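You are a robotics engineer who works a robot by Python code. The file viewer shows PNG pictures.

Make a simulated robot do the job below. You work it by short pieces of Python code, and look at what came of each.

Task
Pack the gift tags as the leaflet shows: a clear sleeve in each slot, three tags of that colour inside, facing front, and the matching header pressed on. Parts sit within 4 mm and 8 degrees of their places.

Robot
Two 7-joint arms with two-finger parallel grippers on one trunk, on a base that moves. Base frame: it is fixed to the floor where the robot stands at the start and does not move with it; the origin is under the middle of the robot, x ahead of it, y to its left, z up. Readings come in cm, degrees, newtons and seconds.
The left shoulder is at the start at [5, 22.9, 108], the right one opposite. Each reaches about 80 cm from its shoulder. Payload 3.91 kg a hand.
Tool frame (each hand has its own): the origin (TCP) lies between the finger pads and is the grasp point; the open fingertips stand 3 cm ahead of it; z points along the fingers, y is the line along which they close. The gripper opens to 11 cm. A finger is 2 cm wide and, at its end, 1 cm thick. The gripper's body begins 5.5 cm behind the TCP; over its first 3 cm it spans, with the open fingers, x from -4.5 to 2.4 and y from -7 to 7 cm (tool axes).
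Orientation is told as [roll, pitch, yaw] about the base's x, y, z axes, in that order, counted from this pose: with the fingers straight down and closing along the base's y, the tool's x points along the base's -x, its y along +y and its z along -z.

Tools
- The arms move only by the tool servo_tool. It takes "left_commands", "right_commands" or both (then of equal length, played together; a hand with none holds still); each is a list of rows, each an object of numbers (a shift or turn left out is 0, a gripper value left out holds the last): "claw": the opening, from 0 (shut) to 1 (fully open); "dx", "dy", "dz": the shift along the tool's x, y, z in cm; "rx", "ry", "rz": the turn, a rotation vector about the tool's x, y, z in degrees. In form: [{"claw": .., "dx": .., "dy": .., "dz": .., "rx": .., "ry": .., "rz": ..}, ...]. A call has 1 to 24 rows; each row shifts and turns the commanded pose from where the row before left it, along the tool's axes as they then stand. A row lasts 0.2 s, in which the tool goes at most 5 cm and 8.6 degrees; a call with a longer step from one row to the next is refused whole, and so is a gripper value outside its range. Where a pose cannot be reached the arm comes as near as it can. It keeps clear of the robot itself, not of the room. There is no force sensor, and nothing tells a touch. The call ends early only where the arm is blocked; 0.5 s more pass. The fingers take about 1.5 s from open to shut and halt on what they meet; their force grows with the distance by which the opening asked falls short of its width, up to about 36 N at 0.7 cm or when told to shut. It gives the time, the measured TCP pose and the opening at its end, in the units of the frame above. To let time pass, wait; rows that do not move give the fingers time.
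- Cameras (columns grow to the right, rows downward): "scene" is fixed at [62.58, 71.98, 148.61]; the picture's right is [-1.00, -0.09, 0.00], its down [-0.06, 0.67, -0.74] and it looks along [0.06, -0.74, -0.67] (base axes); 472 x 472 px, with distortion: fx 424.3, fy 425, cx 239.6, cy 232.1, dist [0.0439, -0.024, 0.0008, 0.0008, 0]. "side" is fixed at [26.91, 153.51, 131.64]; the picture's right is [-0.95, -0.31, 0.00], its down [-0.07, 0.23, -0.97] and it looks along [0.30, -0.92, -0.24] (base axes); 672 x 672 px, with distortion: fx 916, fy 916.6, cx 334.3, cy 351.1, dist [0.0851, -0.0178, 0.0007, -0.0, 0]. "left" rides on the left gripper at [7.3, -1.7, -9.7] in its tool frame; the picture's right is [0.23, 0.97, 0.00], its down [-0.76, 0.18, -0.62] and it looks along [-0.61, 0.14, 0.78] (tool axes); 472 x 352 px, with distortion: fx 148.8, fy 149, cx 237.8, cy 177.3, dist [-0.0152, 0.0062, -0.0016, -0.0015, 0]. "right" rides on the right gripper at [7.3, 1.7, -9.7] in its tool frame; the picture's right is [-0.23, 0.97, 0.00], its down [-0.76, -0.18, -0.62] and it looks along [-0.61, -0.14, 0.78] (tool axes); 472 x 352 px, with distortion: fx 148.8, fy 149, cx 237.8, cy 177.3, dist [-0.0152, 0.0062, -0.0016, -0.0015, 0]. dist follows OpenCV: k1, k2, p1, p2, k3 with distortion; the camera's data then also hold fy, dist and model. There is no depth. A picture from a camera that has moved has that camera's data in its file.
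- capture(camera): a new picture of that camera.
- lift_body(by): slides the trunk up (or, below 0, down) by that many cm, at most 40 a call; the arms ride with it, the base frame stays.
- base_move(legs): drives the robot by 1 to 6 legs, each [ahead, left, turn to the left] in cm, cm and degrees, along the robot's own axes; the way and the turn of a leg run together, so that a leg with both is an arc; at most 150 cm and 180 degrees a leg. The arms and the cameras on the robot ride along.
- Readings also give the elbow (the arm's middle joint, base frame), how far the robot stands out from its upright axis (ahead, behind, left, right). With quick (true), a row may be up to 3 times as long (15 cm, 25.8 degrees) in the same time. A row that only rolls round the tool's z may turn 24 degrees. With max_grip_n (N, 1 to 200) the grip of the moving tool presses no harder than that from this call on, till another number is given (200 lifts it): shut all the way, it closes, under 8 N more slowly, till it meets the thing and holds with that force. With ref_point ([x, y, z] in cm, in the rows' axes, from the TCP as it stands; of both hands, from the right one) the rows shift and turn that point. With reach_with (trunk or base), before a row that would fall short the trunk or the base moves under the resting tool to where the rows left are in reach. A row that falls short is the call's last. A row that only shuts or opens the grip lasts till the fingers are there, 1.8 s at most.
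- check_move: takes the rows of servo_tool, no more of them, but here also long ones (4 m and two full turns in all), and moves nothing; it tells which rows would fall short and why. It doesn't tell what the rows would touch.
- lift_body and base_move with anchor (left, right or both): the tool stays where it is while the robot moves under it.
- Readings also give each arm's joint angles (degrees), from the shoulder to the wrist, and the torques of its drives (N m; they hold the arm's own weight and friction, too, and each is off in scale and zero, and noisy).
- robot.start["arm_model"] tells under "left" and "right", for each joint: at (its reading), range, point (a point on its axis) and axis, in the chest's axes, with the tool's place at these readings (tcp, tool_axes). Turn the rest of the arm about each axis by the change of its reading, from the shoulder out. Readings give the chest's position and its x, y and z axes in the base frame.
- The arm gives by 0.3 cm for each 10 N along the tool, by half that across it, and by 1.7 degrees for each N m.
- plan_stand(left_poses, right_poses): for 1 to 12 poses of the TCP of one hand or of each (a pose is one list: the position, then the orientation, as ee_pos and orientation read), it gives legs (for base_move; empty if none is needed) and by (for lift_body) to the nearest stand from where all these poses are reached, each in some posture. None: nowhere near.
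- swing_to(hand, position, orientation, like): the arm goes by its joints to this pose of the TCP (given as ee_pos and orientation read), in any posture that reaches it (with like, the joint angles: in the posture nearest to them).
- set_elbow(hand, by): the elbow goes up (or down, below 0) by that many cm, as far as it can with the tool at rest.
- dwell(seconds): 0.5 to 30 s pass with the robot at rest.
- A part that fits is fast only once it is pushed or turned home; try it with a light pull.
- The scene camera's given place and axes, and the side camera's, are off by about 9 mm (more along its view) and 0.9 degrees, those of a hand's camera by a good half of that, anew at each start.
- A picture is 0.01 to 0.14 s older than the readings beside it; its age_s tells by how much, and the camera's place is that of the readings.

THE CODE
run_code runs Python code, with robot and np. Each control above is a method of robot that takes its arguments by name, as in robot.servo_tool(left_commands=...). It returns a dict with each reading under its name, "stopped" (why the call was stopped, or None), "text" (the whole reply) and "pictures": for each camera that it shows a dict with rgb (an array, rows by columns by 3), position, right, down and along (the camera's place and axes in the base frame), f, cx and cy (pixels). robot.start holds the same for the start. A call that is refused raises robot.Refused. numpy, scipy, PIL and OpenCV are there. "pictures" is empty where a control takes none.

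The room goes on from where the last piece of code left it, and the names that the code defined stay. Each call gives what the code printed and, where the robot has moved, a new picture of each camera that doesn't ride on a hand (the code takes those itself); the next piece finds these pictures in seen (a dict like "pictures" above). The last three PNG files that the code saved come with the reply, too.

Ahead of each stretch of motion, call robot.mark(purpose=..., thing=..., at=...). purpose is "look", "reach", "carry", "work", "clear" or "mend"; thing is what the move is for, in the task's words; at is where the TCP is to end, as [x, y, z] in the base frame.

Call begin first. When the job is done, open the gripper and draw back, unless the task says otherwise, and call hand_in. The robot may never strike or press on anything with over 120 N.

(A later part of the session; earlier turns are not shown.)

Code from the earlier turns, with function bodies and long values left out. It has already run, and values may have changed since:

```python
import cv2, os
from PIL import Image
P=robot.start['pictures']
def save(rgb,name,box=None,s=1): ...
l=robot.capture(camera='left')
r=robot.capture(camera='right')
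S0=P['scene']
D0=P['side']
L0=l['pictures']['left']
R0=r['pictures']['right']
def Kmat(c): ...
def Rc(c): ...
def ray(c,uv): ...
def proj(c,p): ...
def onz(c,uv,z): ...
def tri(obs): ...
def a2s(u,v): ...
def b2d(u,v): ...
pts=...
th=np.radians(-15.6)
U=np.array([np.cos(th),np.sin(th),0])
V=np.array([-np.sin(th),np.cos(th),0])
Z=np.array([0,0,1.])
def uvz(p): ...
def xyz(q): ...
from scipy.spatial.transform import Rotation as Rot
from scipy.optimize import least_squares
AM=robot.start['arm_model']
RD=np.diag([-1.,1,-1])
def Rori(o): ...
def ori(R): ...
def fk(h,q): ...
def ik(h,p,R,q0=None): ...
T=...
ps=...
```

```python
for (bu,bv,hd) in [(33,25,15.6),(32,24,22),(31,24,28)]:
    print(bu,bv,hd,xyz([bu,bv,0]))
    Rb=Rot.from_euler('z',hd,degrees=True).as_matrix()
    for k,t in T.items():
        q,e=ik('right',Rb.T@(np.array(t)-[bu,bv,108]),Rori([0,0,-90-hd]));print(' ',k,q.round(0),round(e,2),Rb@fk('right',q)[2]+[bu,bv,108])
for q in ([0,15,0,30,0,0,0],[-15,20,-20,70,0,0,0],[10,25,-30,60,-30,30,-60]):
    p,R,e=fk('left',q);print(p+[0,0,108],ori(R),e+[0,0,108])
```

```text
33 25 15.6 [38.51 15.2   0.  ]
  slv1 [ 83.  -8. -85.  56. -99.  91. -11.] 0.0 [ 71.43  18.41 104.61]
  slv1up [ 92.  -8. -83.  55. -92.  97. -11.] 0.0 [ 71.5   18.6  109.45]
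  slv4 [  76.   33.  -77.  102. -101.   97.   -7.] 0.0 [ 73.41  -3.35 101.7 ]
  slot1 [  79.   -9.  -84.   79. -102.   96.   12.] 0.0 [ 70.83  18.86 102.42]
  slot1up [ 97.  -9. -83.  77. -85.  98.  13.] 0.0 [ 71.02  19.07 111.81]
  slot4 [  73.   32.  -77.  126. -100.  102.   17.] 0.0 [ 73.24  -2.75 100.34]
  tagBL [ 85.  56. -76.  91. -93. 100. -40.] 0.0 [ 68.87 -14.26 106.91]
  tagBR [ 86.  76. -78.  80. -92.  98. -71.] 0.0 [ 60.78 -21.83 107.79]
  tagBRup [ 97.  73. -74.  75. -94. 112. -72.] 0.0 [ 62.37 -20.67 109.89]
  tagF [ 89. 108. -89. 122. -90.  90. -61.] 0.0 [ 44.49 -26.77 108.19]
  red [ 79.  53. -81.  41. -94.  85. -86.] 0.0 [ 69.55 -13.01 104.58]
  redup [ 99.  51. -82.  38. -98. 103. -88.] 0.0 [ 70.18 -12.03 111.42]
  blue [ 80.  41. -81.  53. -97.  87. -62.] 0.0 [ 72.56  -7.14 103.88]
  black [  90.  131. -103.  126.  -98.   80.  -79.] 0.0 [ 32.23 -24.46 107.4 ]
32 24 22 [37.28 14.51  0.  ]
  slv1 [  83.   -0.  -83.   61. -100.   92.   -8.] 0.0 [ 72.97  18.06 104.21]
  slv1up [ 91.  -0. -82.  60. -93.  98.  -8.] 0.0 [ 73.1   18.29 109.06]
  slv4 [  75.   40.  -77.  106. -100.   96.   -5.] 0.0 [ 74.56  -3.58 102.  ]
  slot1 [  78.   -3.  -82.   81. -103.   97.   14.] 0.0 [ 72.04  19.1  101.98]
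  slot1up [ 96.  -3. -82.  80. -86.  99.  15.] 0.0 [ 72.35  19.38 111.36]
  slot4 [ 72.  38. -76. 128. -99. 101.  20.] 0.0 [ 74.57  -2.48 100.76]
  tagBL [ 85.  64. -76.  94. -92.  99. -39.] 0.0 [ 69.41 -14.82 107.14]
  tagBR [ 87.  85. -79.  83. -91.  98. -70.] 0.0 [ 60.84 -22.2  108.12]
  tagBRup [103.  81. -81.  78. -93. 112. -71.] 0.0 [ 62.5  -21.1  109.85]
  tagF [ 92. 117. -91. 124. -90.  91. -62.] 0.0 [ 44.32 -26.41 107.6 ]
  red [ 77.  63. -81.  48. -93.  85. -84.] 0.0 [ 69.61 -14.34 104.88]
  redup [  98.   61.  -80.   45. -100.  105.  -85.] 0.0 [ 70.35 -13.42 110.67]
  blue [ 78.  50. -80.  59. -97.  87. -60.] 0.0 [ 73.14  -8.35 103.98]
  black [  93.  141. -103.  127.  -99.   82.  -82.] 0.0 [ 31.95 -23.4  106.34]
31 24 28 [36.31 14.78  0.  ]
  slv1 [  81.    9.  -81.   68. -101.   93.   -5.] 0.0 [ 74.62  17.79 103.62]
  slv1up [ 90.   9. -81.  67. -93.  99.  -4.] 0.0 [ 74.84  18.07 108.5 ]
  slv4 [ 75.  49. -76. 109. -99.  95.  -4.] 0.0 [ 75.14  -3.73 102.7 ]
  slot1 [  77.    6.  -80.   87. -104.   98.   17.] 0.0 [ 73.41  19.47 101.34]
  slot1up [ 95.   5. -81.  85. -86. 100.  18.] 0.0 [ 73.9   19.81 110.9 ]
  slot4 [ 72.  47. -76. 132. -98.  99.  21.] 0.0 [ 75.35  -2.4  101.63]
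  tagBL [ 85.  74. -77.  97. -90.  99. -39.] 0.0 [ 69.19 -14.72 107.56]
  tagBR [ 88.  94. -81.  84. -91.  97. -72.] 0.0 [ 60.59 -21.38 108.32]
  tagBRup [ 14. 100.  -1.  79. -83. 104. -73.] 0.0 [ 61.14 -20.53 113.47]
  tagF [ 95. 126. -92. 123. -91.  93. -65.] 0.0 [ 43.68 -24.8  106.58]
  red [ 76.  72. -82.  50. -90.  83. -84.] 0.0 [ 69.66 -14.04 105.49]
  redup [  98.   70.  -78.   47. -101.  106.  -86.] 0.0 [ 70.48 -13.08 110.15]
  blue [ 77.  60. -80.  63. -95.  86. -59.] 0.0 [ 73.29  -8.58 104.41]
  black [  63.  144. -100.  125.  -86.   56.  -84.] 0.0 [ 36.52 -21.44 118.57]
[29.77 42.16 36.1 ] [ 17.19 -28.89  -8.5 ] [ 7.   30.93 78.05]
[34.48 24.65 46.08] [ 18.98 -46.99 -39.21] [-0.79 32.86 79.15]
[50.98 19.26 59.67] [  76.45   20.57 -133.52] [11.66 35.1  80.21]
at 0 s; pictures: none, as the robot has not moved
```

```python
ST={}
def upd(r):
    global ST
    ST={k:v for k,v in r.items() if k not in('pictures',)}
    return r
def show(r=None):
    r=r or ST
    print('t',r['time_s'],'stop',r['stopped'],'| R uvz',uvz(r['right_ee_pos']),r['right_orientation'],'gap',r['right_finger_gap'],'q',r['right_joint angles'],'elb',uvz(r['right_elbow']))
robot.mark(purpose='reach',thing='clear sleeves',at=[77.9,1.5,107.3])
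r=upd(robot.base_move(legs=[[38.5,15,0]]))
print(r['text'])
L1=robot.capture(camera='left')['pictures']['left'];R1=robot.capture(camera='right')['pictures']['right']
save(np.vstack([L1['rgb'],R1['rgb']]),'c.png',None,2.5)
```

```text
time_s: 2.7
left_ee_pos: [78.25, 30.15, 111.18]
left_orientation: [0.0, 0.0, -0.3]
left_finger_gap: 11.0
left_joint angles: [125.7, 40.5, -92.8, 103.5, -58.4, 103.0, -113.9]
left_joint torques: [11.89, -2.36, 6.16, -2.52, -0.03, -0.04, -0.02]
left_elbow: [65.27, 55.88, 122.37]
right_ee_pos: [78.76, 0.72, 107.31]
right_orientation: [0.1, 0.0, -0.4]
right_finger_gap: 11.02
right_joint angles: [99.9, 35.3, -67.3, 105.7, -73.2, 114.6, -104.2]
right_joint torques: [12.54, 0.34, 4.92, -1.02, -0.01, -0.07, 0.01]
right_elbow: [69.96, -24.74, 113.22]
trunk travel left (down, up): [-30.0, 20.3]
robot x, y, heading: [39.42, 14.79, -0.8]
stands out: [43.8, 29.5, 47.6, 46.0]
chest position: [39.54, 14.72, 107.98]
chest axes: [[1.0, -0.0084, 0.0003], [0.0084, 1.0, 0.0001], [-0.0003, -0.0001, 1.0]]
at 3 s; pictures: scene, side, c.png
```

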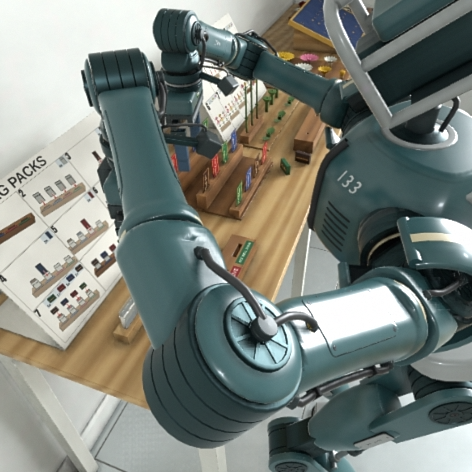

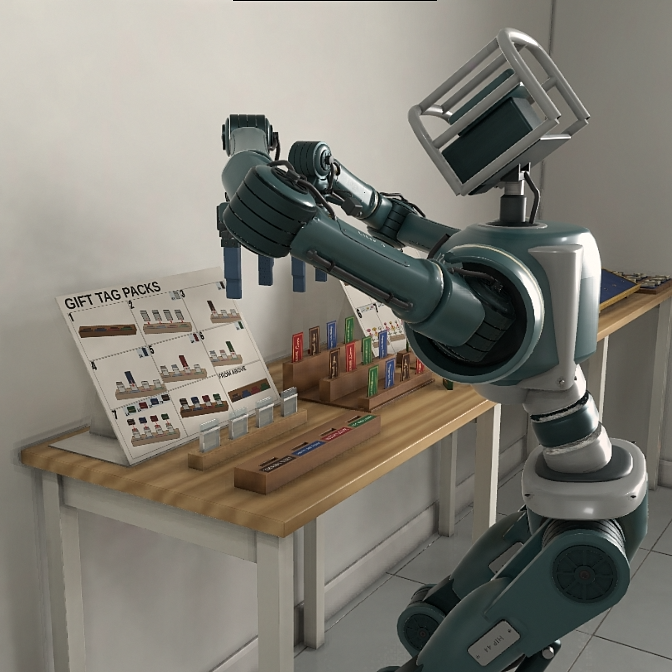

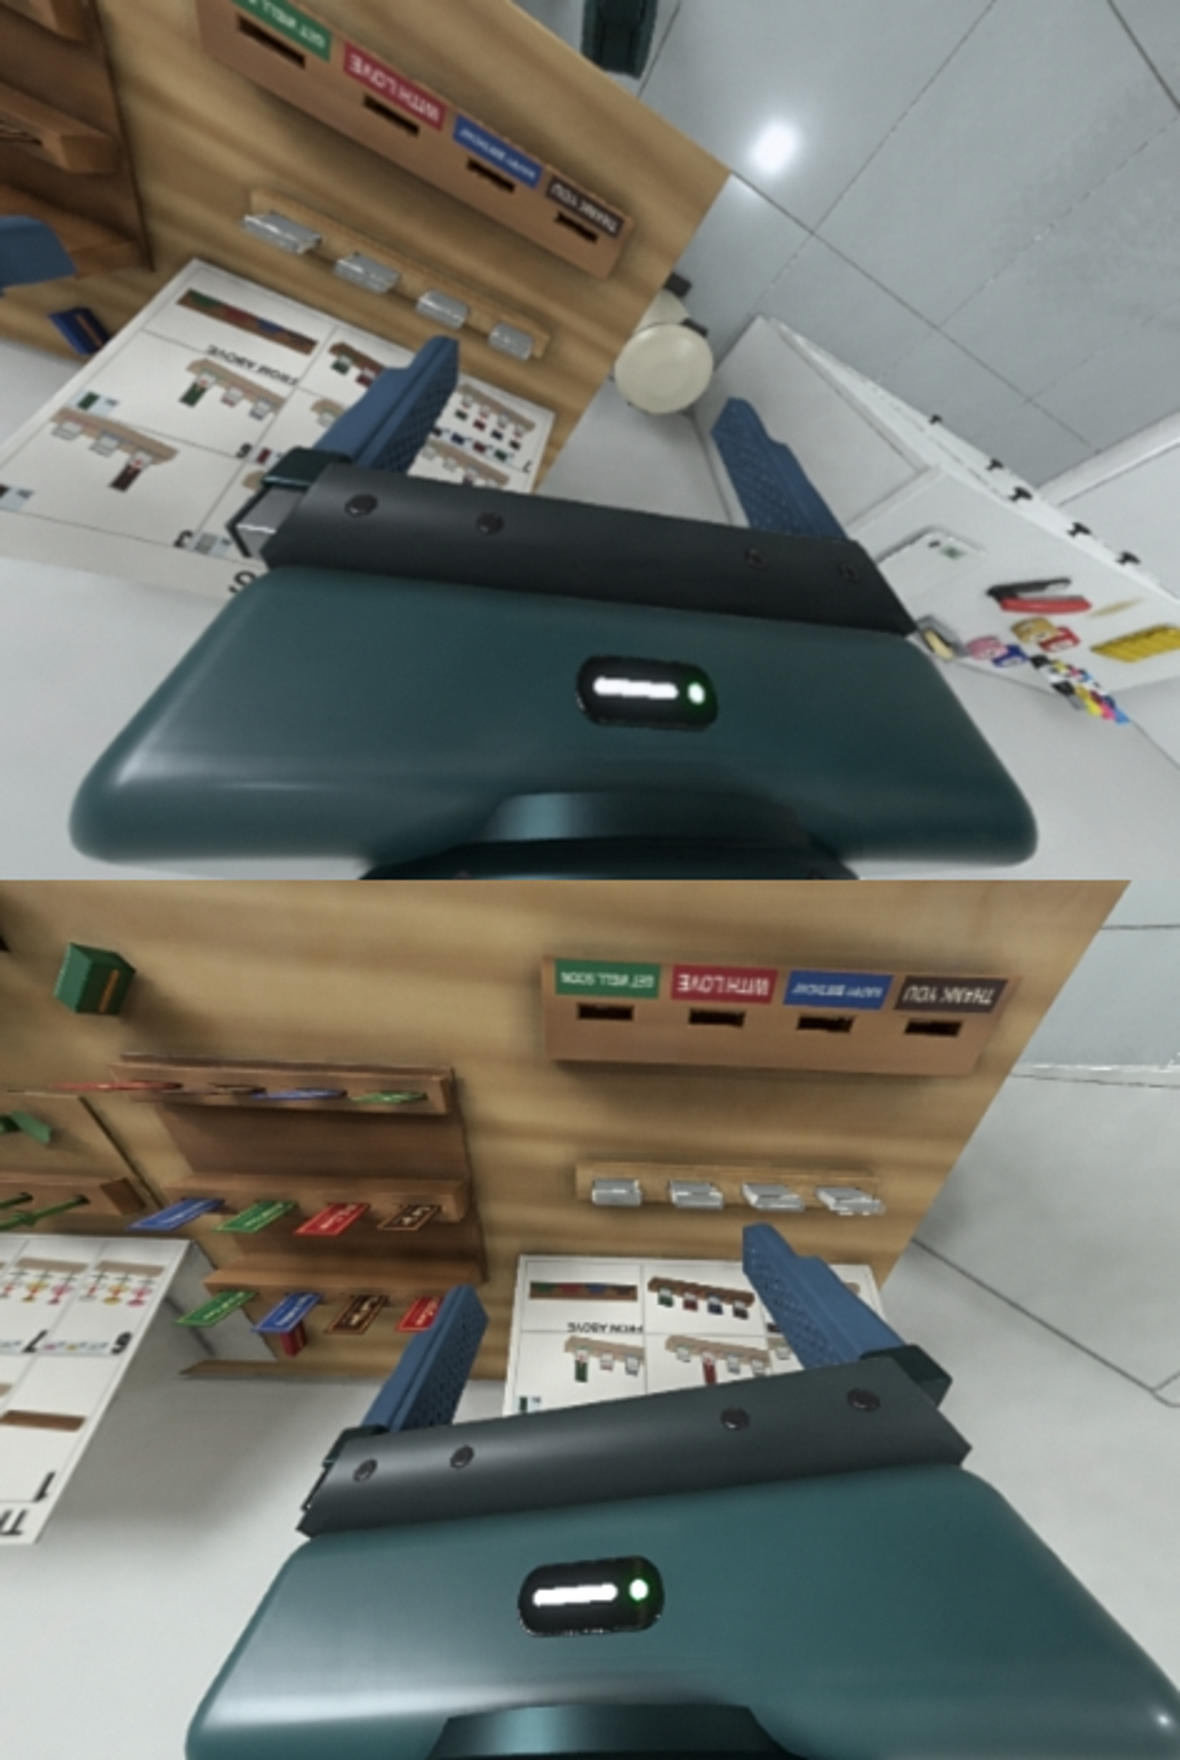

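```python
from scipy.spatial.transform import Slerp
def pose(h='right'): return np.array(ST[h+'_ee_pos'],float),Rori(ST[h+'_orientation'])
VIEWS={}
def snap(name,h='right',n=4):
    cs=[robot.capture(camera=h)['pictures'][h] for _ in range(n)]
    c=dict(cs[0]);c['img']=np.mean([x['rgb'].astype(np.float32) for x in cs],0);c['cam']=h
    if h in('left','right'): c['tcp'],c['Rt']=pose(h);c['gap']=ST[h+'_finger_gap']
    VIEWS[name]=c;c['noise']=np.std(cs[0]['rgb'].astype(float)-cs[-1]['rgb'])
    return c
def rows_from(p0,R0,poses,claws=None):
    rows=[];p,R=p0,R0
    for i,(p1,R1) in enumerate(poses):
        d=R.T@(p1-p);rv=Rot.from_matrix(R.T@R1).as_rotvec(degrees=True)
        row=dict(dx=float(d[0]),dy=float(d[1]),dz=float(d[2]),rx=float(rv[0]),ry=float(rv[1]),rz=float(rv[2]))
        if claws is not None and claws[i] is not None: row['claw']=float(claws[i])
        rows.append(row);p,R=p1,R1
    return rows
def curve(pts,r=3.0):
    pts=[np.array(p,float) for p in pts];out=[pts[0]]
    for i in range(1,len(pts)-1):
        a,b,c=pts[i-1],pts[i],pts[i+1];la=np.linalg.norm(a-b);lc=np.linalg.norm(c-b)
        if la<1e-6 or lc<1e-6: continue
        rr=r[i-1] if np.ndim(r) else r
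        ra=min(rr,la*(1 if i==1 else .5));rc=min(rr,lc*(1 if i==len(pts)-2 else .5))
        A=b+(a-b)/la*ra;C=b+(c-b)/lc*rc
        for t in np.linspace(0,1,12): out.append((1-t)**2*A+2*t*(1-t)*b+t*t*C)
    out.append(pts[-1]);out=np.array(out)
    s=np.r_[0,np.cumsum(np.linalg.norm(np.diff(out,axis=0),axis=1))]
    return out,s
def plan(p0,R0,pts,R1=None,r=3.0,vmax=4.0,n=None,rspan=(0,1),ease=True):
    R1=R0 if R1 is None else R1
    out,s=curve([p0]+list(pts),r);ang=np.degrees(np.linalg.norm(Rot.from_matrix(R0.T@R1).as_rotvec()))
    if n is None: n=max(1,int(np.ceil(s[-1]/vmax*(1.25 if ease else 1))),int(np.ceil(ang/8.4/(rspan[1]-rspan[0]))))
    t=np.arange(1,n+1)/n
    f=(0.5*t+0.5*(3*t*t-2*t**3)) if ease else t
    sl=Slerp([0,1],Rot.from_matrix([R0,R1]))
    return [(np.array([np.interp(fi*s[-1],s,out[:,k]) for k in range(3)]),sl(np.clip((ti-rspan[0])/(rspan[1]-rspan[0]),0,1)).as_matrix()) for fi,ti in zip(f,t)]
snap('L1','left');print(snap('R1')['noise'])
for nm,c in (('S0',S0),('D0',D0),('L0',L0),('R0',R0)):
    c['img']=c['rgb'].astype(np.float32);c['cam']={'S':'scene','D':'side','L':'left','R':'right'}[nm[0]];VIEWS[nm]=c
for nm,h in (('L0','left'),('R0','right')):
    VIEWS[nm]['tcp']=np.array(robot.start[h+'_ee_pos']);VIEWS[nm]['Rt']=Rori(robot.start[h+'_orientation'])
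pl,Rl=pose('left');pr,Rr=pose('right')
PL=plan(pl,Rl,[[58,56,100],[48,58,64]],Rori([0,0,40]),r=18,n=20)
PR=plan(pr,Rr,[xyz([79,26.5,95])],Rori([0,0,-105.6]),n=20)
print(robot.check_move(left_commands=rows_from(pl,Rl,PL),right_commands=rows_from(pr,Rr,PR))['text'])
for p,_ in PL[::3]: print(p,uvz(p),proj(D0,p+[0,0,19]))
R1=VIEWS['R1'];L1=VIEWS['L1']
for uv in [(617/2.5,(1192-880)/2.5),(850/2.5,(1200-880)/2.5)]: print(uvz(onz(R1,uv,84)))
print(uvz(tri([(R1,(617/2.5,(1192-880)/2.5)),(L1,(282/2.5,234/2.5))])[0]),uvz(tri([(R1,(606/2.5,(1012-880)/2.5)),(L1,(272/2.5,43/2.5))])[0]),uvz(tri([(R1,(933/2.5,(1028-880)/2.5)),(L1,(577/2.5,227/2.5))])[0]))
```

```text
1.6358253078386717
left hand would fall short: row 11, 12, 13, 14, 15, 16, 17 (row 11: joint 4 at its end (1 is at the shoulder); short by 4.3 cm and 2.0 degrees; another posture of the arm reaches the last pose; with reach_with the robot looks for a place from which the rows are in reach)
[ 77.1   31.62 110.54] [ 65.75  51.19 110.54] [[262.5  140.82]]
[ 72.13  37.96 107.8 ] [ 59.26  55.96 107.8 ] [[279.52 163.27]]
[ 65.56  46.23 103.83] [ 50.71  62.16 103.83] [[305.44 199.74]]
[58.77 53.49 96.09] [42.22 67.32 96.09] [[340.04 273.8 ]]
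[53.87 56.76 84.94] [36.62 69.15 84.94] [[372.23 377.55]]
[50.8  57.44 74.09] [33.48 68.99 74.09] [[395.57 472.81]]
[48.53 57.89 65.9 ] [31.17 68.81 65.9 ] [[412.8  543.62]]
[79.51 24.21 84.  ]
[79.43 45.41 84.  ]
[79.8  24.27 82.7 ] [66.98 22.61 80.87] [66.93 47.84 80.78]
at 3 s; pictures: scene, side
```

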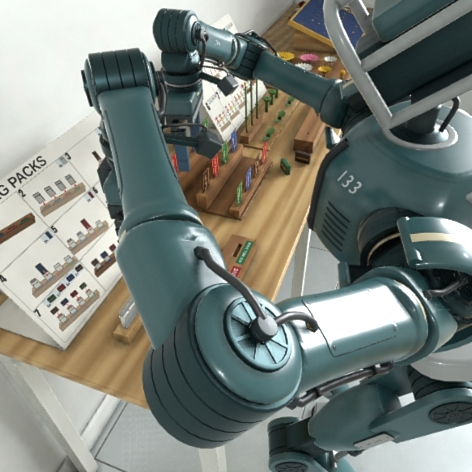

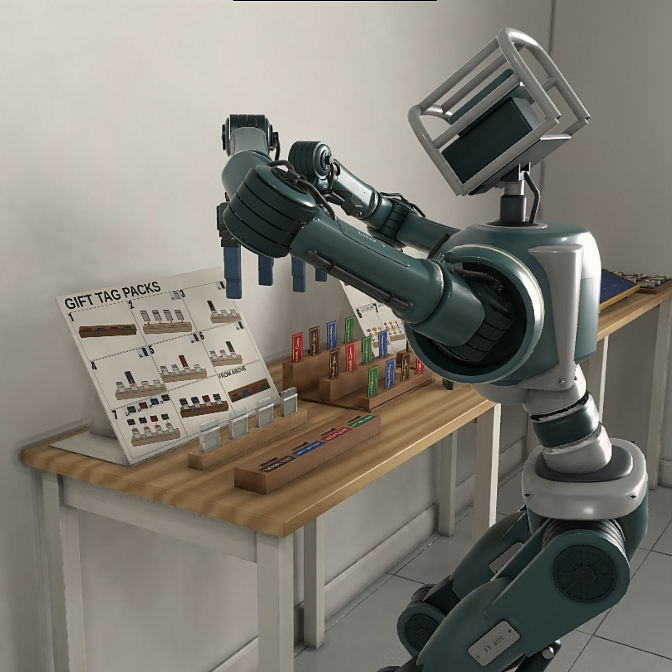

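```python
print(onz(L1,(760/2.5,318/2.5),0),onz(L1,(930/2.5,470/2.5),75),onz(L1,(1170/2.5,590/2.5),75),onz(L0,(640/2,372/2),0),onz(L0,(780/2,450/2),0))
PL=plan(pl,Rl,[[62,66,106],[44,64,60]],Rori([0,0,60]),r=22,n=21)
PR=plan(pr,Rr,[xyz([79.6,24.3,94.5])],Rori([0,0,-105.6]),n=21)
print(robot.check_move(left_commands=rows_from(pl,Rl,PL),right_commands=rows_from(pr,Rr,PR))['text'])
for p,_ in PL[::2]: print(p,uvz(p),proj(D0,p+[0,0,19]))
```

```text
[101.83  90.92   0.  ] [99.83 93.12 75.  ] [119.87 175.95  75.  ] [116.4  126.46  -0.  ] [159.94 266.35   0.  ]
left hand would fall short: row 7, 8, 9, 10, 11, 12, 13, 14, 15 (row 7: joint 1, 6 at its end (1 is at the shoulder); short by 0.5 cm and 0.0 degrees; another posture of the arm reaches the last pose; with reach_with the robot looks for a place from which the rows are in reach)
[ 77.33  32.18 110.89] [ 65.83  51.79 110.89] [[259.36 138.31]]
[ 74.88  37.58 110.11] [ 62.02  56.33 110.11] [[260.92 145.01]]
[ 71.78  44.43 109.12] [ 57.19  62.1  109.12] [[263.13 154.44]]
[ 68.03  52.16 107.4 ] [ 51.5   68.53 107.4 ] [[268.   171.82]]
[ 63.49  59.29 103.17] [ 45.2   74.18 103.17] [[282.85 215.23]]
[58.75 63.84 95.95] [39.42 77.28 95.95] [[310.34 289.79]]
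[54.69 65.11 87.24] [35.17 77.41 87.24] [[343.33 375.94]]
[51.31 64.81 78.68] [31.99 76.22 78.68] [[374.35 455.7 ]]
[48.31 64.48 71.02] [29.19 75.1  71.02] [[401.49 525.46]]
[45.82 64.2  64.66] [26.87 74.16 64.66] [[423.68 582.49]]
[44. 64. 60.] [25.17 73.47 60.  ] [[439.76 623.84]]
at 3 s; pictures: scene, side
```

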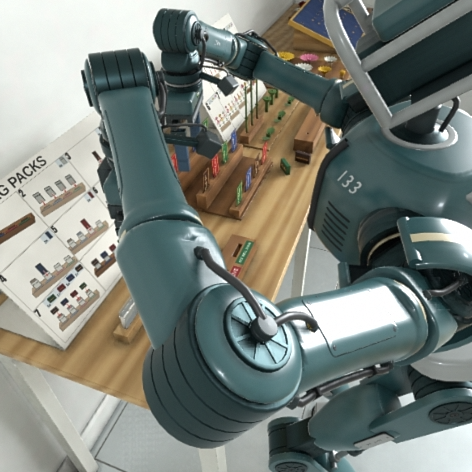

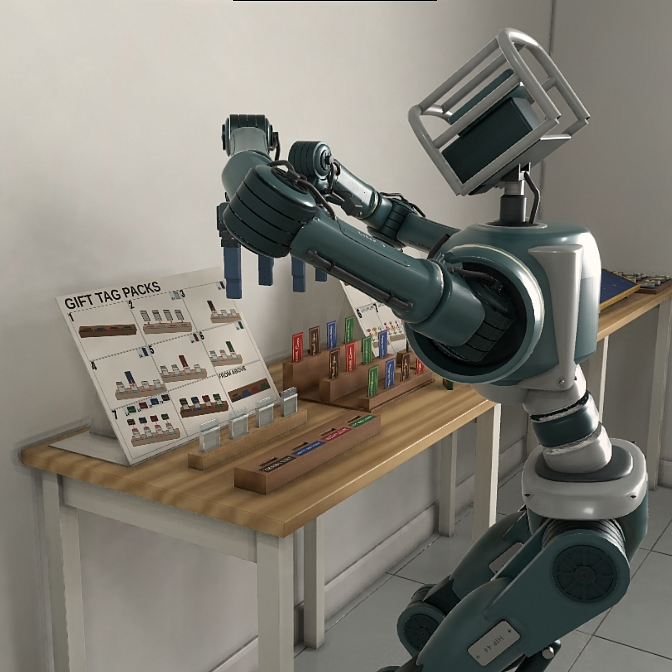

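```python
PL=plan(pl,Rl,[[68,68,90],[46,62,54]],Rori([0,0,50]),r=16,n=22)
PR=plan(pr,Rr,[xyz([79.6,24.3,94.5])],Rori([0,0,-105.6]),n=16); PR=PR+[PR[-1]]*6
cm=robot.check_move(left_commands=rows_from(pl,Rl,PL),right_commands=rows_from(pr,Rr,PR));print(cm['text'])
for (p,_),(q,_) in list(zip(PL,PR))[::2]: print(p,uvz(p),proj(D0,p+[0,0,19]),uvz(q))
print(max(np.linalg.norm(a[0]-b[0]) for a,b in zip(PL[1:],PL[:-1])))
```

```text
left hand would fall short: row 21 (row 21: joint 5 at its end (1 is at the shoulder); short by 0.7 cm and 1.0 degrees; another posture of the arm reaches the last pose; with reach_with the robot looks for a place from which the rows are in reach)
[ 77.75  31.98 110.16] [ 66.29  51.71 110.16] [[257.2 143.7]] [ 75.81  21.96 106.84]
[ 76.45  36.8  107.46] [ 63.74  56.01 107.46] [[252.78 165.1 ]] [ 76.22  22.21 105.52]
[ 74.79  42.91 104.04] [ 60.5   61.44 104.04] [[246.73 194.3 ]] [ 76.74  22.53 103.82]
[ 72.88  49.98 100.09] [ 56.76  67.73 100.09] [[239.01 231.45]] [ 77.33  22.9  101.9 ]
[70.68 57.54 95.59] [52.6  74.43 95.59] [[231.04 278.2 ]] [77.94 23.28 99.91]
[67.28 63.59 89.28] [47.7  79.34 89.28] [[238.19 345.15]] [78.53 23.64 97.99]
[62.73 66.02 81.44] [42.67 80.45 81.44] [[269.6  423.79]] [79.05 23.96 96.29]
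[58.05 65.29 73.72] [38.36 78.49 73.72] [[313.14 493.55]] [79.45 24.21 94.97]
[53.76 64.12 66.69] [34.53 76.21 66.69] [[353.69 554.16]] [79.6 24.3 94.5]
[50.04 63.1  60.62] [31.23 74.24 60.62] [[387.96 605.54]] [79.6 24.3 94.5]
[47.11 62.3  55.82] [28.62 72.68 55.82] [[414.61 645.56]] [79.6 24.3 94.5]
4.741103234788055
at 3 s; pictures: scene, side
```

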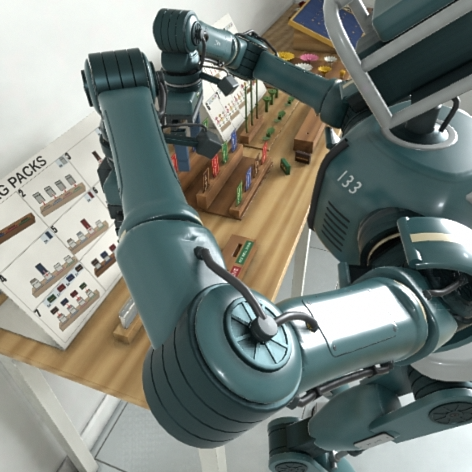

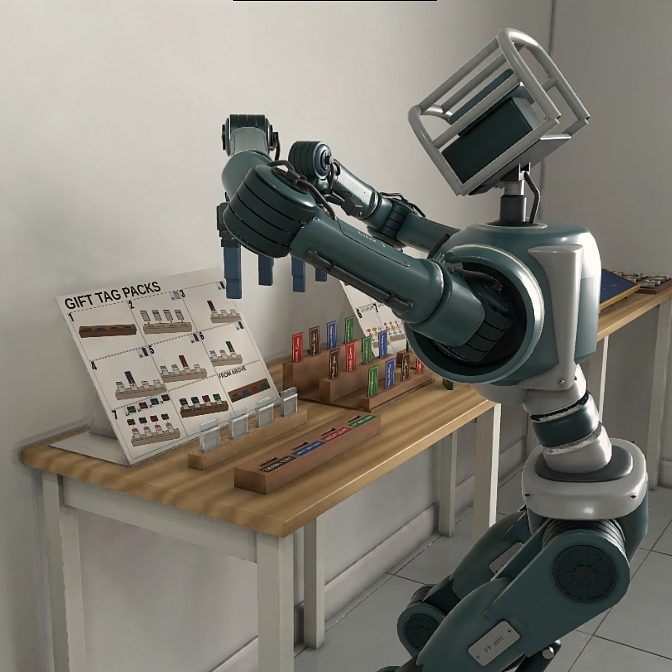

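```python
PL=plan(pl,Rl,[[68,68,90],[50,63,60.5]],Rori([0,0,46]),r=16,n=21)
PR=plan(pr,Rr,[xyz([79.6,24.3,93.5])],Rori([0,0,-105.6]),n=18); PR=PR+[PR[-1]]*3
robot.mark(purpose='reach',thing='clear sleeve',at=[float(x) for x in PR[-1][0]])
r=upd(robot.servo_tool(left_commands=rows_from(pl,Rl,PL),right_commands=rows_from(pr,Rr,PR,[0.32]*21)))
show();print(r['left_ee_pos'],r['left_joint angles'],r['left_elbow'],PR[-1][0],r['right_ee_pos'])
CMD=[PR[-1][0],PR[-1][1]]
c=snap('R2',n=8)
def im8(c): return np.clip(c['img'],0,255).astype(np.uint8)
save(im8(c),'c.png',(0,0,472,240),3.2)
```

```text
t 7.9 stop None | R uvz [79.67 24.32 93.62] [0.0, -0.1, -105.5] gap 3.54 q [103.6, 35.4, -98.5, 104.5, -79.5, 86.9, -7.0] elb [ 74.3   -4.99 113.65]
[50.25, 62.86, 60.55] [65.1, 98.1, -139.7, 109.6, -135.0, 22.3, -93.1] [41.59, 68.45, 107.88] [83.2  2.  93.5] [83.28, 2.0, 93.62]
at 8 s; pictures: scene, side, c.png
```

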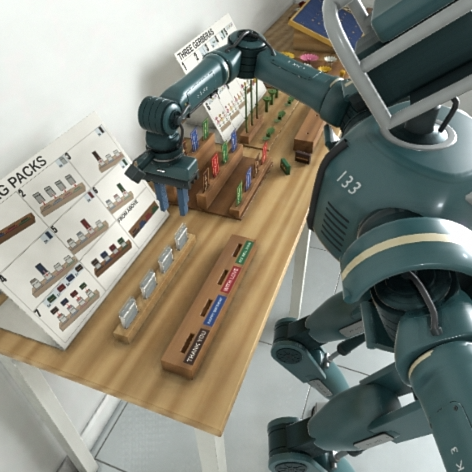

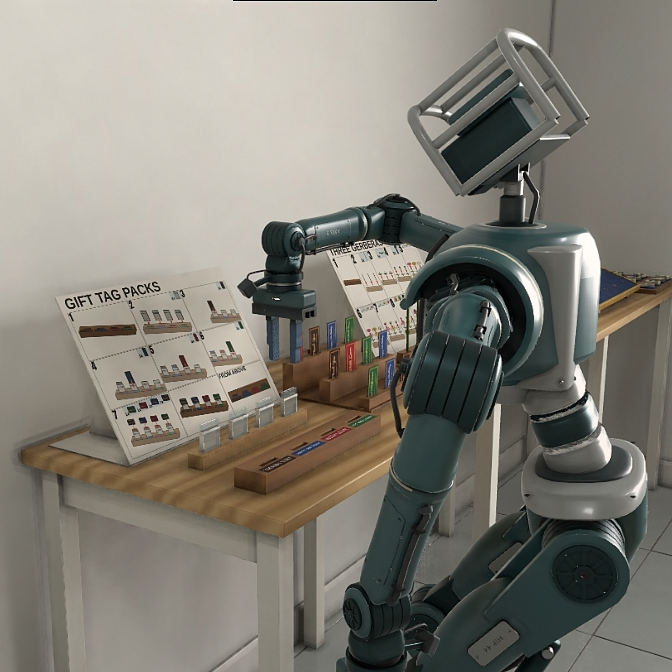

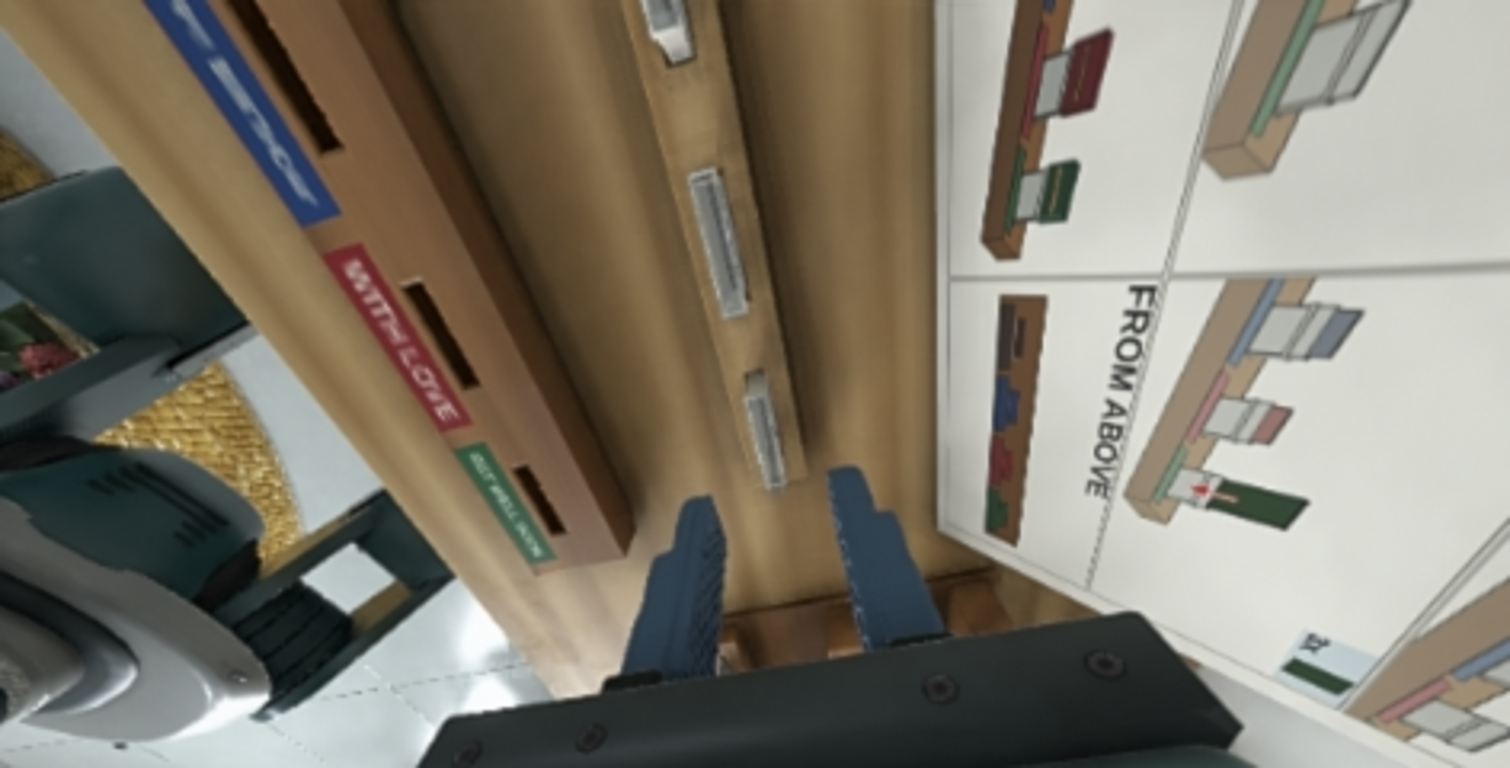

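```python
from scipy.ndimage import map_coordinates, gaussian_filter
S2=snap('S2','scene',8);D2=snap('D2','side',8)
PAR={};PRI={}
def addp(k,v,s): PAR[k]=float(v);PRI[k]=(float(v),s)
for cam,sp,sr in (('right',.35,.35),('left',.35,.35),('scene',.7,.6),('side',.7,.6)):
    for i in range(3): addp(f'{cam}_t{i}',0,sp*(1.5 if i==2 else 1));addp(f'{cam}_r{i}',0,sr)
def cam(name,par=None):
    par=par or PAR;c=VIEWS[name];k=c['cam']
    t=np.array([par[f'{k}_t{i}']+par.get(f'{name}_t{i}',0) for i in range(3)]);rv=np.array([par[f'{k}_r{i}']+par.get(f'{name}_r{i}',0) for i in range(3)])
    if 'Rn' not in c:
        u_,_,vt=np.linalg.svd(Rc(c));c['Rn']=u_@vt
    R=cv2.Rodrigues(np.radians(rv))[0]@c['Rn']
    return dict(position=c['position']+c['Rn'].T@t,right=R[0],down=R[1],along=R[2],f=c['f'],fy=c['fy'],cx=c['cx'],cy=c['cy'],dist=c['dist'])
def proj(c,p):
    q=(np.atleast_2d(np.array(p,float))-c['position'])@Rc(c).T;z=np.maximum(q[:,2],1e-3);x=q[:,0]/z;y=q[:,1]/z;r2=x*x+y*y;k1,k2,p1,p2,_=c['dist']
    f=1+k1*r2+k2*r2*r2
    return np.c_[c['f']*(x*f+2*p1*x*y+p2*(r2+2*x*x))+c['cx'],c['fy']*(y*f+p1*(r2+2*y*y)+2*p2*x*y)+c['cy']]
def viewnoise(name):
    for i in range(3): addp(f'{name}_t{i}',0,.04);addp(f'{name}_r{i}',0,.07)
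for k,v,s in (('bu',66.9,2),('bv',35.2,2),('bz',80.8,2),('byaw',0,2),('pitch',8.4,1),('sa',1.7,.5),('sb',.4,.3),('lb0',-2,1),('la',3.8,1),('lb',1,.5),('Ba',17,2),('Bf',-3.2,1),('Bb',3,1),('bh',3,1)): addp(k,v,s)
def frame(u,v,z,yaw):
    a=np.radians(yaw);return xyz([u,v,z]),np.array([np.cos(a)*U+np.sin(a)*V,-np.sin(a)*U+np.cos(a)*V,Z])
def BP(p,b,a,z=0):
    o,M=frame(p['bu'],p['bv'],p['bz'],p['byaw']);return o+np.array([b,a,z])@M
def ak(p,k): return (1.5-k)*p['pitch']
def lab(k,sb,sa): return lambda p:BP(p,p['lb0']+sb*p['lb'],ak(p,k)+sa*p['la'])
def slt(k,sb,sa): return lambda p:BP(p,sb*p['sb'],ak(p,k)+sa*p['sa'])
def blk(sb,sa,lo=0): return lambda p:BP(p,p['Bb'] if sb>0 else p['Bf'],sa*p['Ba'],-lo*p['bh'])
def sc(u,v,s,ox=0,oy=0): return np.array([(u+.5)/s-.5+ox,(v+.5)/s-.5+oy])
PTS=[]
for f,uv in [(slt(3,-1,1),(512,468)),(slt(3,1,1),(526,465)),(slt(3,1,-1),(565,532)),(slt(2,-1,1),(403,284)),(slt(2,1,1),(421,281)),(slt(2,1,-1),(481,386)),(slt(2,-1,-1),(463,390)),(slt(1,1,-1),(342,149)),(lab(2,-1,1),(325,254)),(lab(2,1,1),(358,243)),(lab(2,1,-1),(471,424)),(lab(2,-1,-1),(445,431)),(lab(3,1,1),(483,444)),(lab(3,1,-1),(555,558)),(lab(1,1,-1),(341,215)),(blk(1,-1),(626,553)),(blk(-1,-1),(535,574))]: PTS.append(('R2',f,sc(*uv,3.2),.7))
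for f,uv in [(lab(3,-1,-1),(555,960)),(lab(3,1,-1),(556,995)),(lab(2,-1,-1),(672,964)),(lab(2,1,1),(770,1002)),(lab(0,-1,1),(1012,978)),(lab(0,1,1),(997,1012)),(lab(0,1,-1),(895,1008)),(blk(1,-1),(548,1060)),(blk(1,1),(976,1074))]: PTS.append(('R1',f,sc(uv[0],uv[1]-880,2.5),.8))
for f,uv in [(lab(2,-1,-1),(345,42)),(lab(2,1,-1),(345,70)),(lab(2,1,1),(437,130)),(lab(1,1,-1),(452,138)),(lab(0,1,1),(615,241)),(lab(0,-1,1),(627,222)),(blk(1,1),(606,280)),(lab(3,1,1),(326,62))]: PTS.append(('L1',f,sc(*uv,2.5),.8))
for f,uv in [(lab(0,1,-1),(805,953)),(lab(0,-1,-1),(835,963)),(lab(0,-1,1),(770,1100)),(lab(0,1,1),(733,1088)),(lab(3,-1,-1),(1015,608)),(lab(3,1,-1),(985,603)),(blk(-1,1),(772,1122)),(blk(1,1),(647,1082)),(blk(-1,-1),(1028,602)),(blk(1,-1),(932,578)),(blk(-1,1,1),(768,1157))]: PTS.append(('S2',f,np.array(a2s(*uv)),.8))
for f,uv in [(blk(-1,1),(680,678)),(blk(1,1),(583,653)),(blk(-1,-1),(1022,497)),(blk(-1,1,1),(680,732)),(blk(1,1,1),(583,708)),(blk(-1,-1,1),(1022,548))]: PTS.append(('D2',f,np.array(b2d(*uv)),.8))
for n in ('R1','R2','L1'): viewnoise(n)
def solve(keys,pts=(),edges=(),verbose=True,commit=True):
    keys=list(keys);names=set(x[0] for x in pts)|set(x[0] for x in edges)
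    def res(x,split=False):
        p=dict(PAR);p.update(zip(keys,x));cs={n:cam(n,p) for n in names};out=[]
        for n,f,uv,s in pts: out.append((proj(cs[n],f(p))[0]-uv)/s)
        for n,f,g,ts,uv,s in edges:
            a,b=f(p),g(p);q=proj(cs[n],np.r_[a+np.outer(ts,b-a),a+np.outer(ts+.01,b-a)]);m=len(ts);d=q[m:]-q[:m];d/=np.linalg.norm(d,axis=1)[:,None]+1e-12
            e=uv-q[:m];out.append((e[:,0]*-d[:,1]+e[:,1]*d[:,0])/s)
        if split: return out
        r=np.concatenate(out);r=np.sign(r)*np.sqrt(2*(np.sqrt(1+r*r)-1))
        return np.r_[r,[(p[k]-PRI[k][0])/PRI[k][1] for k in keys]]
    s=least_squares(res,[PAR[k] for k in keys],x_scale=[PRI[k][1] for k in keys],max_nfev=25)
    sd=np.sqrt(np.diag(np.linalg.inv(s.jac.T@s.jac)))
    if commit: PAR.update(zip(keys,s.x))
    if verbose: print(' '.join(f'{k}={v:.2f}±{e:.2f}' for k,v,e in zip(keys,s.x,sd) if k.split('_')[0] not in VIEWS),'rms',np.sqrt(np.mean(s.fun**2)).round(2))
    return res(s.x,True)
out=solve(PAR.keys(),PTS)
def overlay(name,segs,box,s,fn=None,col=(255,255,0)):
    im=np.array(Image.fromarray(im8(VIEWS[name])).crop(box).resize((int((box[2]-box[0])*s),int((box[3]-box[1])*s)),Image.BICUBIC));c=cam(name)
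    for sg in segs:
        a,b=[x(PAR) if callable(x) else np.array(x) for x in sg[:2]]
        q=(proj(c,a+np.outer(np.linspace(0,1,8),b-a))-box[:2]+.5)*s-.5
        if np.abs(q).max()<2e4: cv2.polylines(im,[(q*16).astype(np.int32)],False,sg[2] if len(sg)>2 else col,1,cv2.LINE_AA,4)
    if fn: Image.fromarray(im).save(fn)
    return im
def rect(F): return [(F(-1,-1),F(-1,1)),(F(-1,1),F(1,1)),(F(1,1),F(1,-1)),(F(1,-1),F(-1,-1))]
BSEG=sum([rect(lambda a,b:lab(k,a,b))+rect(lambda a,b:slt(k,a,b)) for k in range(4)],[])+rect(blk)
overlay('R2',BSEG,(30,0,280,190),6,'a.png');
save(im8(VIEWS['R2']),'b.png',(190,0,290,165),8)
```

```text
right_t0=-0.08±0.14 right_r0=-0.24±0.27 right_t1=-0.37±0.22 right_r1=0.34±0.22 right_t2=-0.59±0.27 right_r2=0.21±0.22 left_t0=0.10±0.25 left_r0=-0.18±0.30 left_t1=-0.15±0.25 left_r1=-0.07±0.29 left_t2=-0.39±0.32 left_r2=0.05±0.27 scene_t0=-0.17±0.53 scene_r0=-0.05±0.34 scene_t1=-0.34±0.56 scene_r1=0.35±0.32 scene_t2=1.11±0.58 scene_r2=-0.10±0.39 side_t0=0.04±0.60 side_r0=-0.05±0.23 side_t1=0.02±0.60 side_r1=-0.77±0.22 side_t2=-0.31±0.91 side_r2=0.01±0.36 bu=66.36±0.14 bv=34.95±0.11 bz=80.94±0.36 byaw=0.31±0.23 pitch=8.47±0.06 sa=2.16±0.03 sb=0.43±0.05 lb0=-1.88±0.07 la=3.75±0.03 lb=0.84±0.03 Ba=17.34±0.11 Bf=-3.17±0.11 Bb=2.86±0.09 bh=2.99±0.11 rms 0.57
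at 8 s; pictures: a.png, b.png
```

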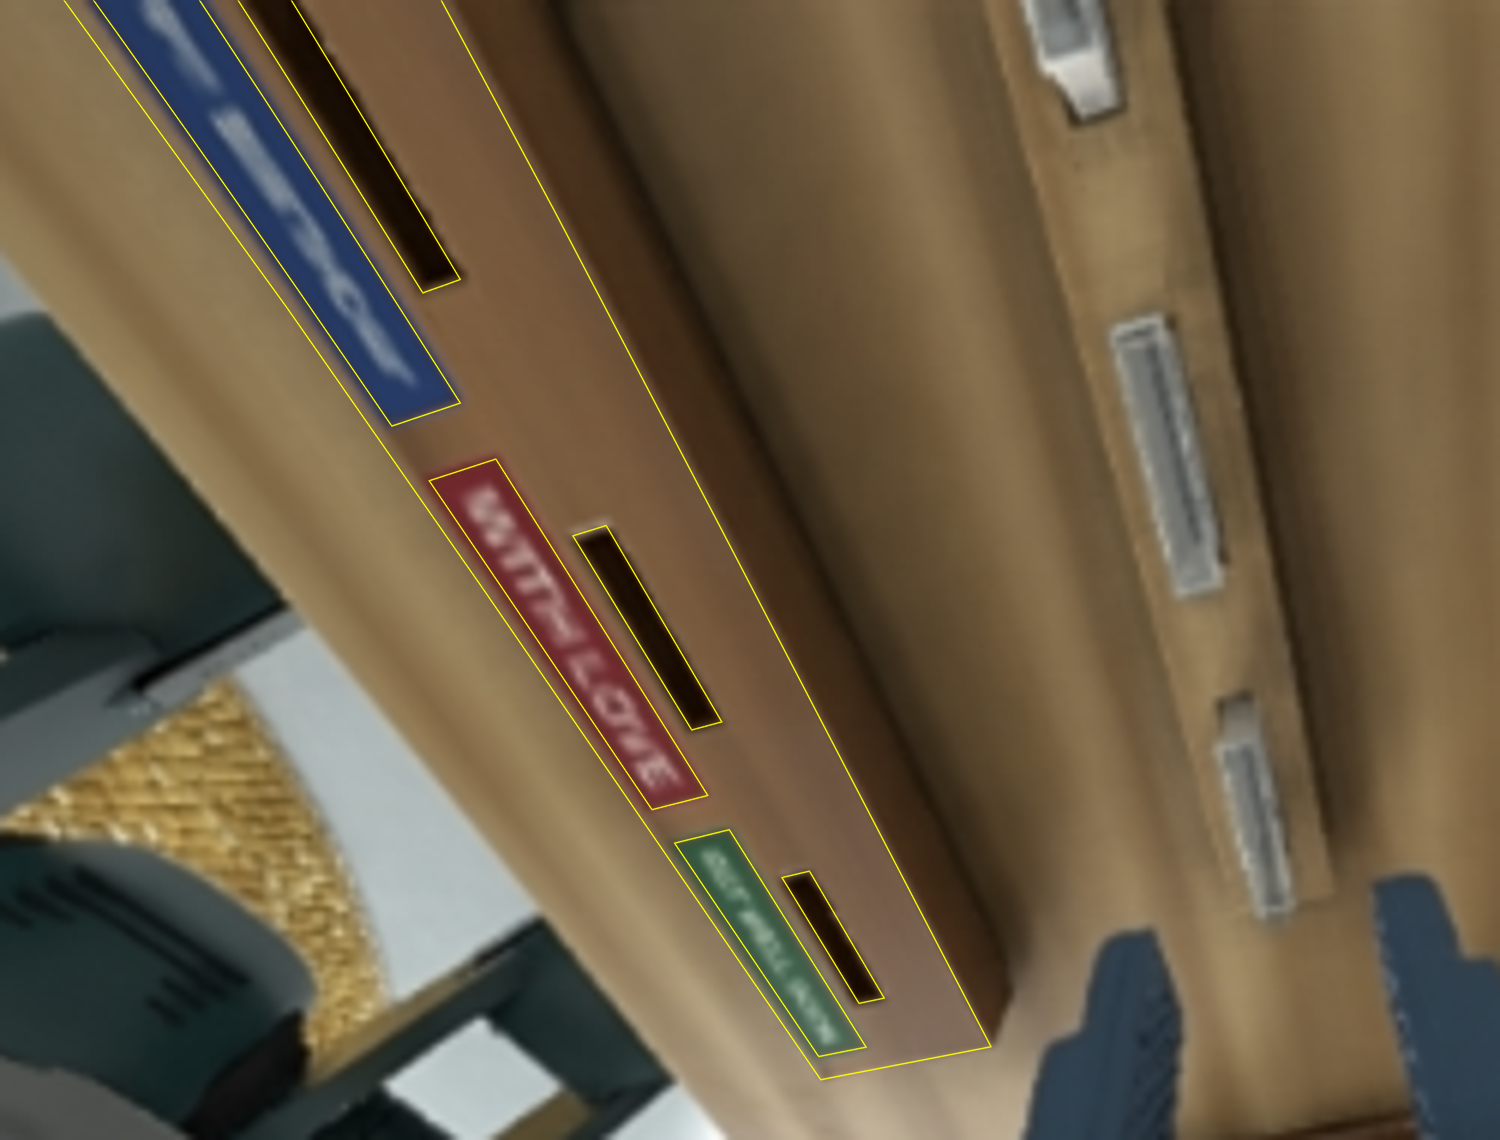

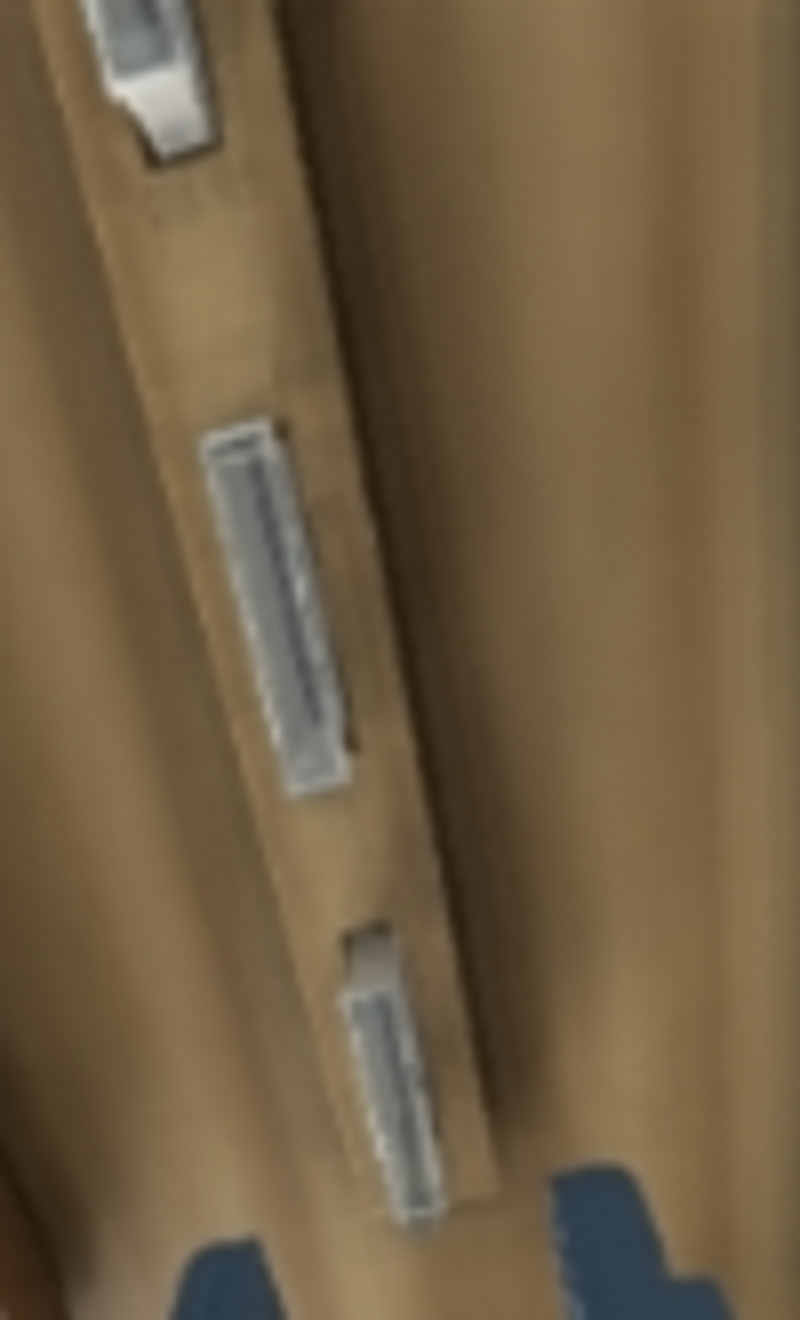

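```python
def measure(name,f,g,w=1.6,n=None,t0=.15,t1=.85,s=.35,minc=5,sign=0,mask=None):
    c=cam(name);a,b=f(PAR),g(PAR);V_=VIEWS[name]
    if min((a-c['position'])@c['along'],(b-c['position'])@c['along'])<1: return None
    q=proj(c,[a,b]);L=np.linalg.norm(q[1]-q[0]);n=n or int(np.clip(L/2.5,3,14))
    ts=np.linspace(t0,t1,n);q=proj(c,a+np.outer(ts,b-a));d=proj(c,a+np.outer(ts+.01,b-a))-q;d/=np.linalg.norm(d,axis=1)[:,None];nn=np.c_[-d[:,1],d[:,0]]
    if 'ycc' not in V_:
        y=cv2.cvtColor(V_['img'].astype(np.float32),cv2.COLOR_RGB2YCrCb);V_['ycc']=[gaussian_filter(y[...,i],.45) for i in range(3)]
    H,W=V_['img'].shape[:2];o=np.arange(-w-.5,w+.51,.125);T_=[];UV=[]
    for t,p,dd,m in zip(ts,q,d,nn):
        if not(4<p[0]<W-5 and 4<p[1]<H-5): continue
        if mask is not None and mask[int(p[1]),int(p[0])]: continue
        X=p[None,None]+o[:,None,None]*m+np.array([-.8,0,.8])[None,:,None]*dd
        pr=[map_coordinates(ch,[X[...,1],X[...,0]],order=1).mean(1) for ch in V_['ycc']]
        gs=[x[8:]-x[:-8] for x in pr];oo=o[4:-4]
        gm=np.sqrt(gs[0]**2+.7*gs[1]**2+.7*gs[2]**2) if sign==0 else sign*gs[0]
        i=np.argmax(gm)
        if i==0 or i==len(gm)-1 or gm[i]<minc: continue
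        wt=np.clip(gm-.7*gm[i],0,None)*(np.abs(oo-oo[i])<1.2)
        T_.append(t);UV.append(p+m*(wt@oo/wt.sum()))
    if len(T_)<2: return None
    return (name,f,g,np.array(T_),np.array(UV),s*np.sqrt(max(1,len(T_)/3)))
def selfmask(name):
    im=VIEWS[name]['img'];m=np.zeros(im.shape[:2],np.uint8)
    if VIEWS[name]['cam']=='right':
        cv2.fillPoly(m,[np.array([[110,225],[355,185],[472,200],[472,352],[60,352]])],1)
        c=cam(name);g=VIEWS[name]['gap']/2 if 'gap' in VIEWS[name] else 5.5
        for sg in(-1,1):
            pts=[VIEWS[name]['tcp']+VIEWS[name]['Rt']@np.array([x,sg*(g+y),z]) for x in(-1.3,1.3) for y,z in((-.2,3.3),(1.2,3.3),(-.2,-5),(2.6,-5))]
            cv2.fillConvexPoly(m,cv2.convexHull(proj(c,pts).astype(np.int32)),1)
    return m
def blockedges(name,ks=range(4),slots=True,mask=None):
    m=selfmask(name) if mask is None else mask;E=[]
    for k in ks:
        for f,g in rect(lambda a,b:lab(k,a,b))+(rect(lambda a,b:slt(k,a,b)) if slots else []):
            e=measure(name,f,g,mask=m,w=1.3)
            if e: E.append(e)
    return E
viewnoise('R0')
for it in range(2):
    EDG=sum([blockedges(n) for n in ('R1','R2','L1','S2')],[])
    out=solve(PAR.keys(),[p for p in PTS if p[0] in('S2','D2')],EDG)
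def fing(name,th=.9):
    c=VIEWS[name];g=c['gap']/2;S=[]
    W=lambda x,y,z:c['tcp']+c['Rt']@np.array([x,y,z])
    for sg in(-1,1):
        S+=[(W(1,sg*g,3),W(1,sg*g,-3)),(W(-1,sg*g,3),W(-1,sg*g,-3)),(W(1,sg*g,3),W(-1,sg*g,3)),(W(1,sg*g,3),W(1,sg*(g+1),3)),(W(1,sg*(g+1),3),W(1,sg*(g+1),1))]
    return S
i1=overlay('R2',fing('R2'),(180,135,310,215),10);i2=overlay('R1',fing('R1'),(140,130,370,230),1300/230)
Image.fromarray(np.vstack([i1,i2[:,:1300]])).save('a.png')
i1=overlay('D2',fing('R2'),(255,310,315,425),10);i2=overlay('S2',fing('R2'),(145,170,205,285),10)
Image.fromarray(np.hstack([i1,i2])).save('b.png')
```

```text
right_t0=-0.33±0.10 right_r0=-0.37±0.16 right_t1=-0.37±0.20 right_r1=-0.01±0.18 right_t2=-0.42±0.24 right_r2=-0.08±0.18 left_t0=-0.04±0.22 left_r0=-0.00±0.29 left_t1=-0.09±0.23 left_r1=-0.11±0.24 left_t2=-0.50±0.30 left_r2=-0.15±0.21 scene_t0=0.40±0.47 scene_r0=0.06±0.28 scene_t1=-0.37±0.49 scene_r1=0.72±0.28 scene_t2=1.54±0.49 scene_r2=-0.60±0.32 side_t0=-0.01±0.60 side_r0=-0.01±0.23 side_t1=-0.03±0.60 side_r1=-0.81±0.22 side_t2=-0.35±0.90 side_r2=-0.13±0.35 bu=66.40±0.11 bv=34.91±0.10 bz=80.85±0.34 byaw=-0.01±0.20 pitch=8.44±0.05 sa=2.13±0.01 sb=0.41±0.01 lb0=-1.87±0.01 la=3.76±0.02 lb=0.92±0.01 Ba=17.26±0.11 Bf=-3.20±0.10 Bb=2.84±0.11 bh=3.00±0.11 rms 0.4
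right_t0=-0.37±0.09 right_r0=-0.35±0.16 right_t1=-0.38±0.20 right_r1=-0.06±0.17 right_t2=-0.43±0.24 right_r2=-0.13±0.17 left_t0=-0.03±0.21 left_r0=0.02±0.29 left_t1=-0.10±0.23 left_r1=-0.09±0.23 left_t2=-0.50±0.29 left_r2=-0.16±0.21 scene_t0=0.51±0.47 scene_r0=0.12±0.28 scene_t1=-0.43±0.48 scene_r1=0.78±0.28 scene_t2=1.57±0.49 scene_r2=-0.70±0.32 side_t0=-0.03±0.60 side_r0=0.00±0.23 side_t1=-0.03±0.60 side_r1=-0.82±0.22 side_t2=-0.37±0.90 side_r2=-0.16±0.35 bu=66.40±0.11 bv=34.92±0.09 bz=80.83±0.34 byaw=-0.06±0.20 pitch=8.44±0.05 sa=2.12±0.01 sb=0.41±0.01 lb0=-1.88±0.01 la=3.76±0.02 lb=0.93±0.01 Ba=17.25±0.11 Bf=-3.21±0.10 Bb=2.84±0.11 bh=3.00±0.11 rms 0.4
at 8 s; pictures: a.png, b.png
```

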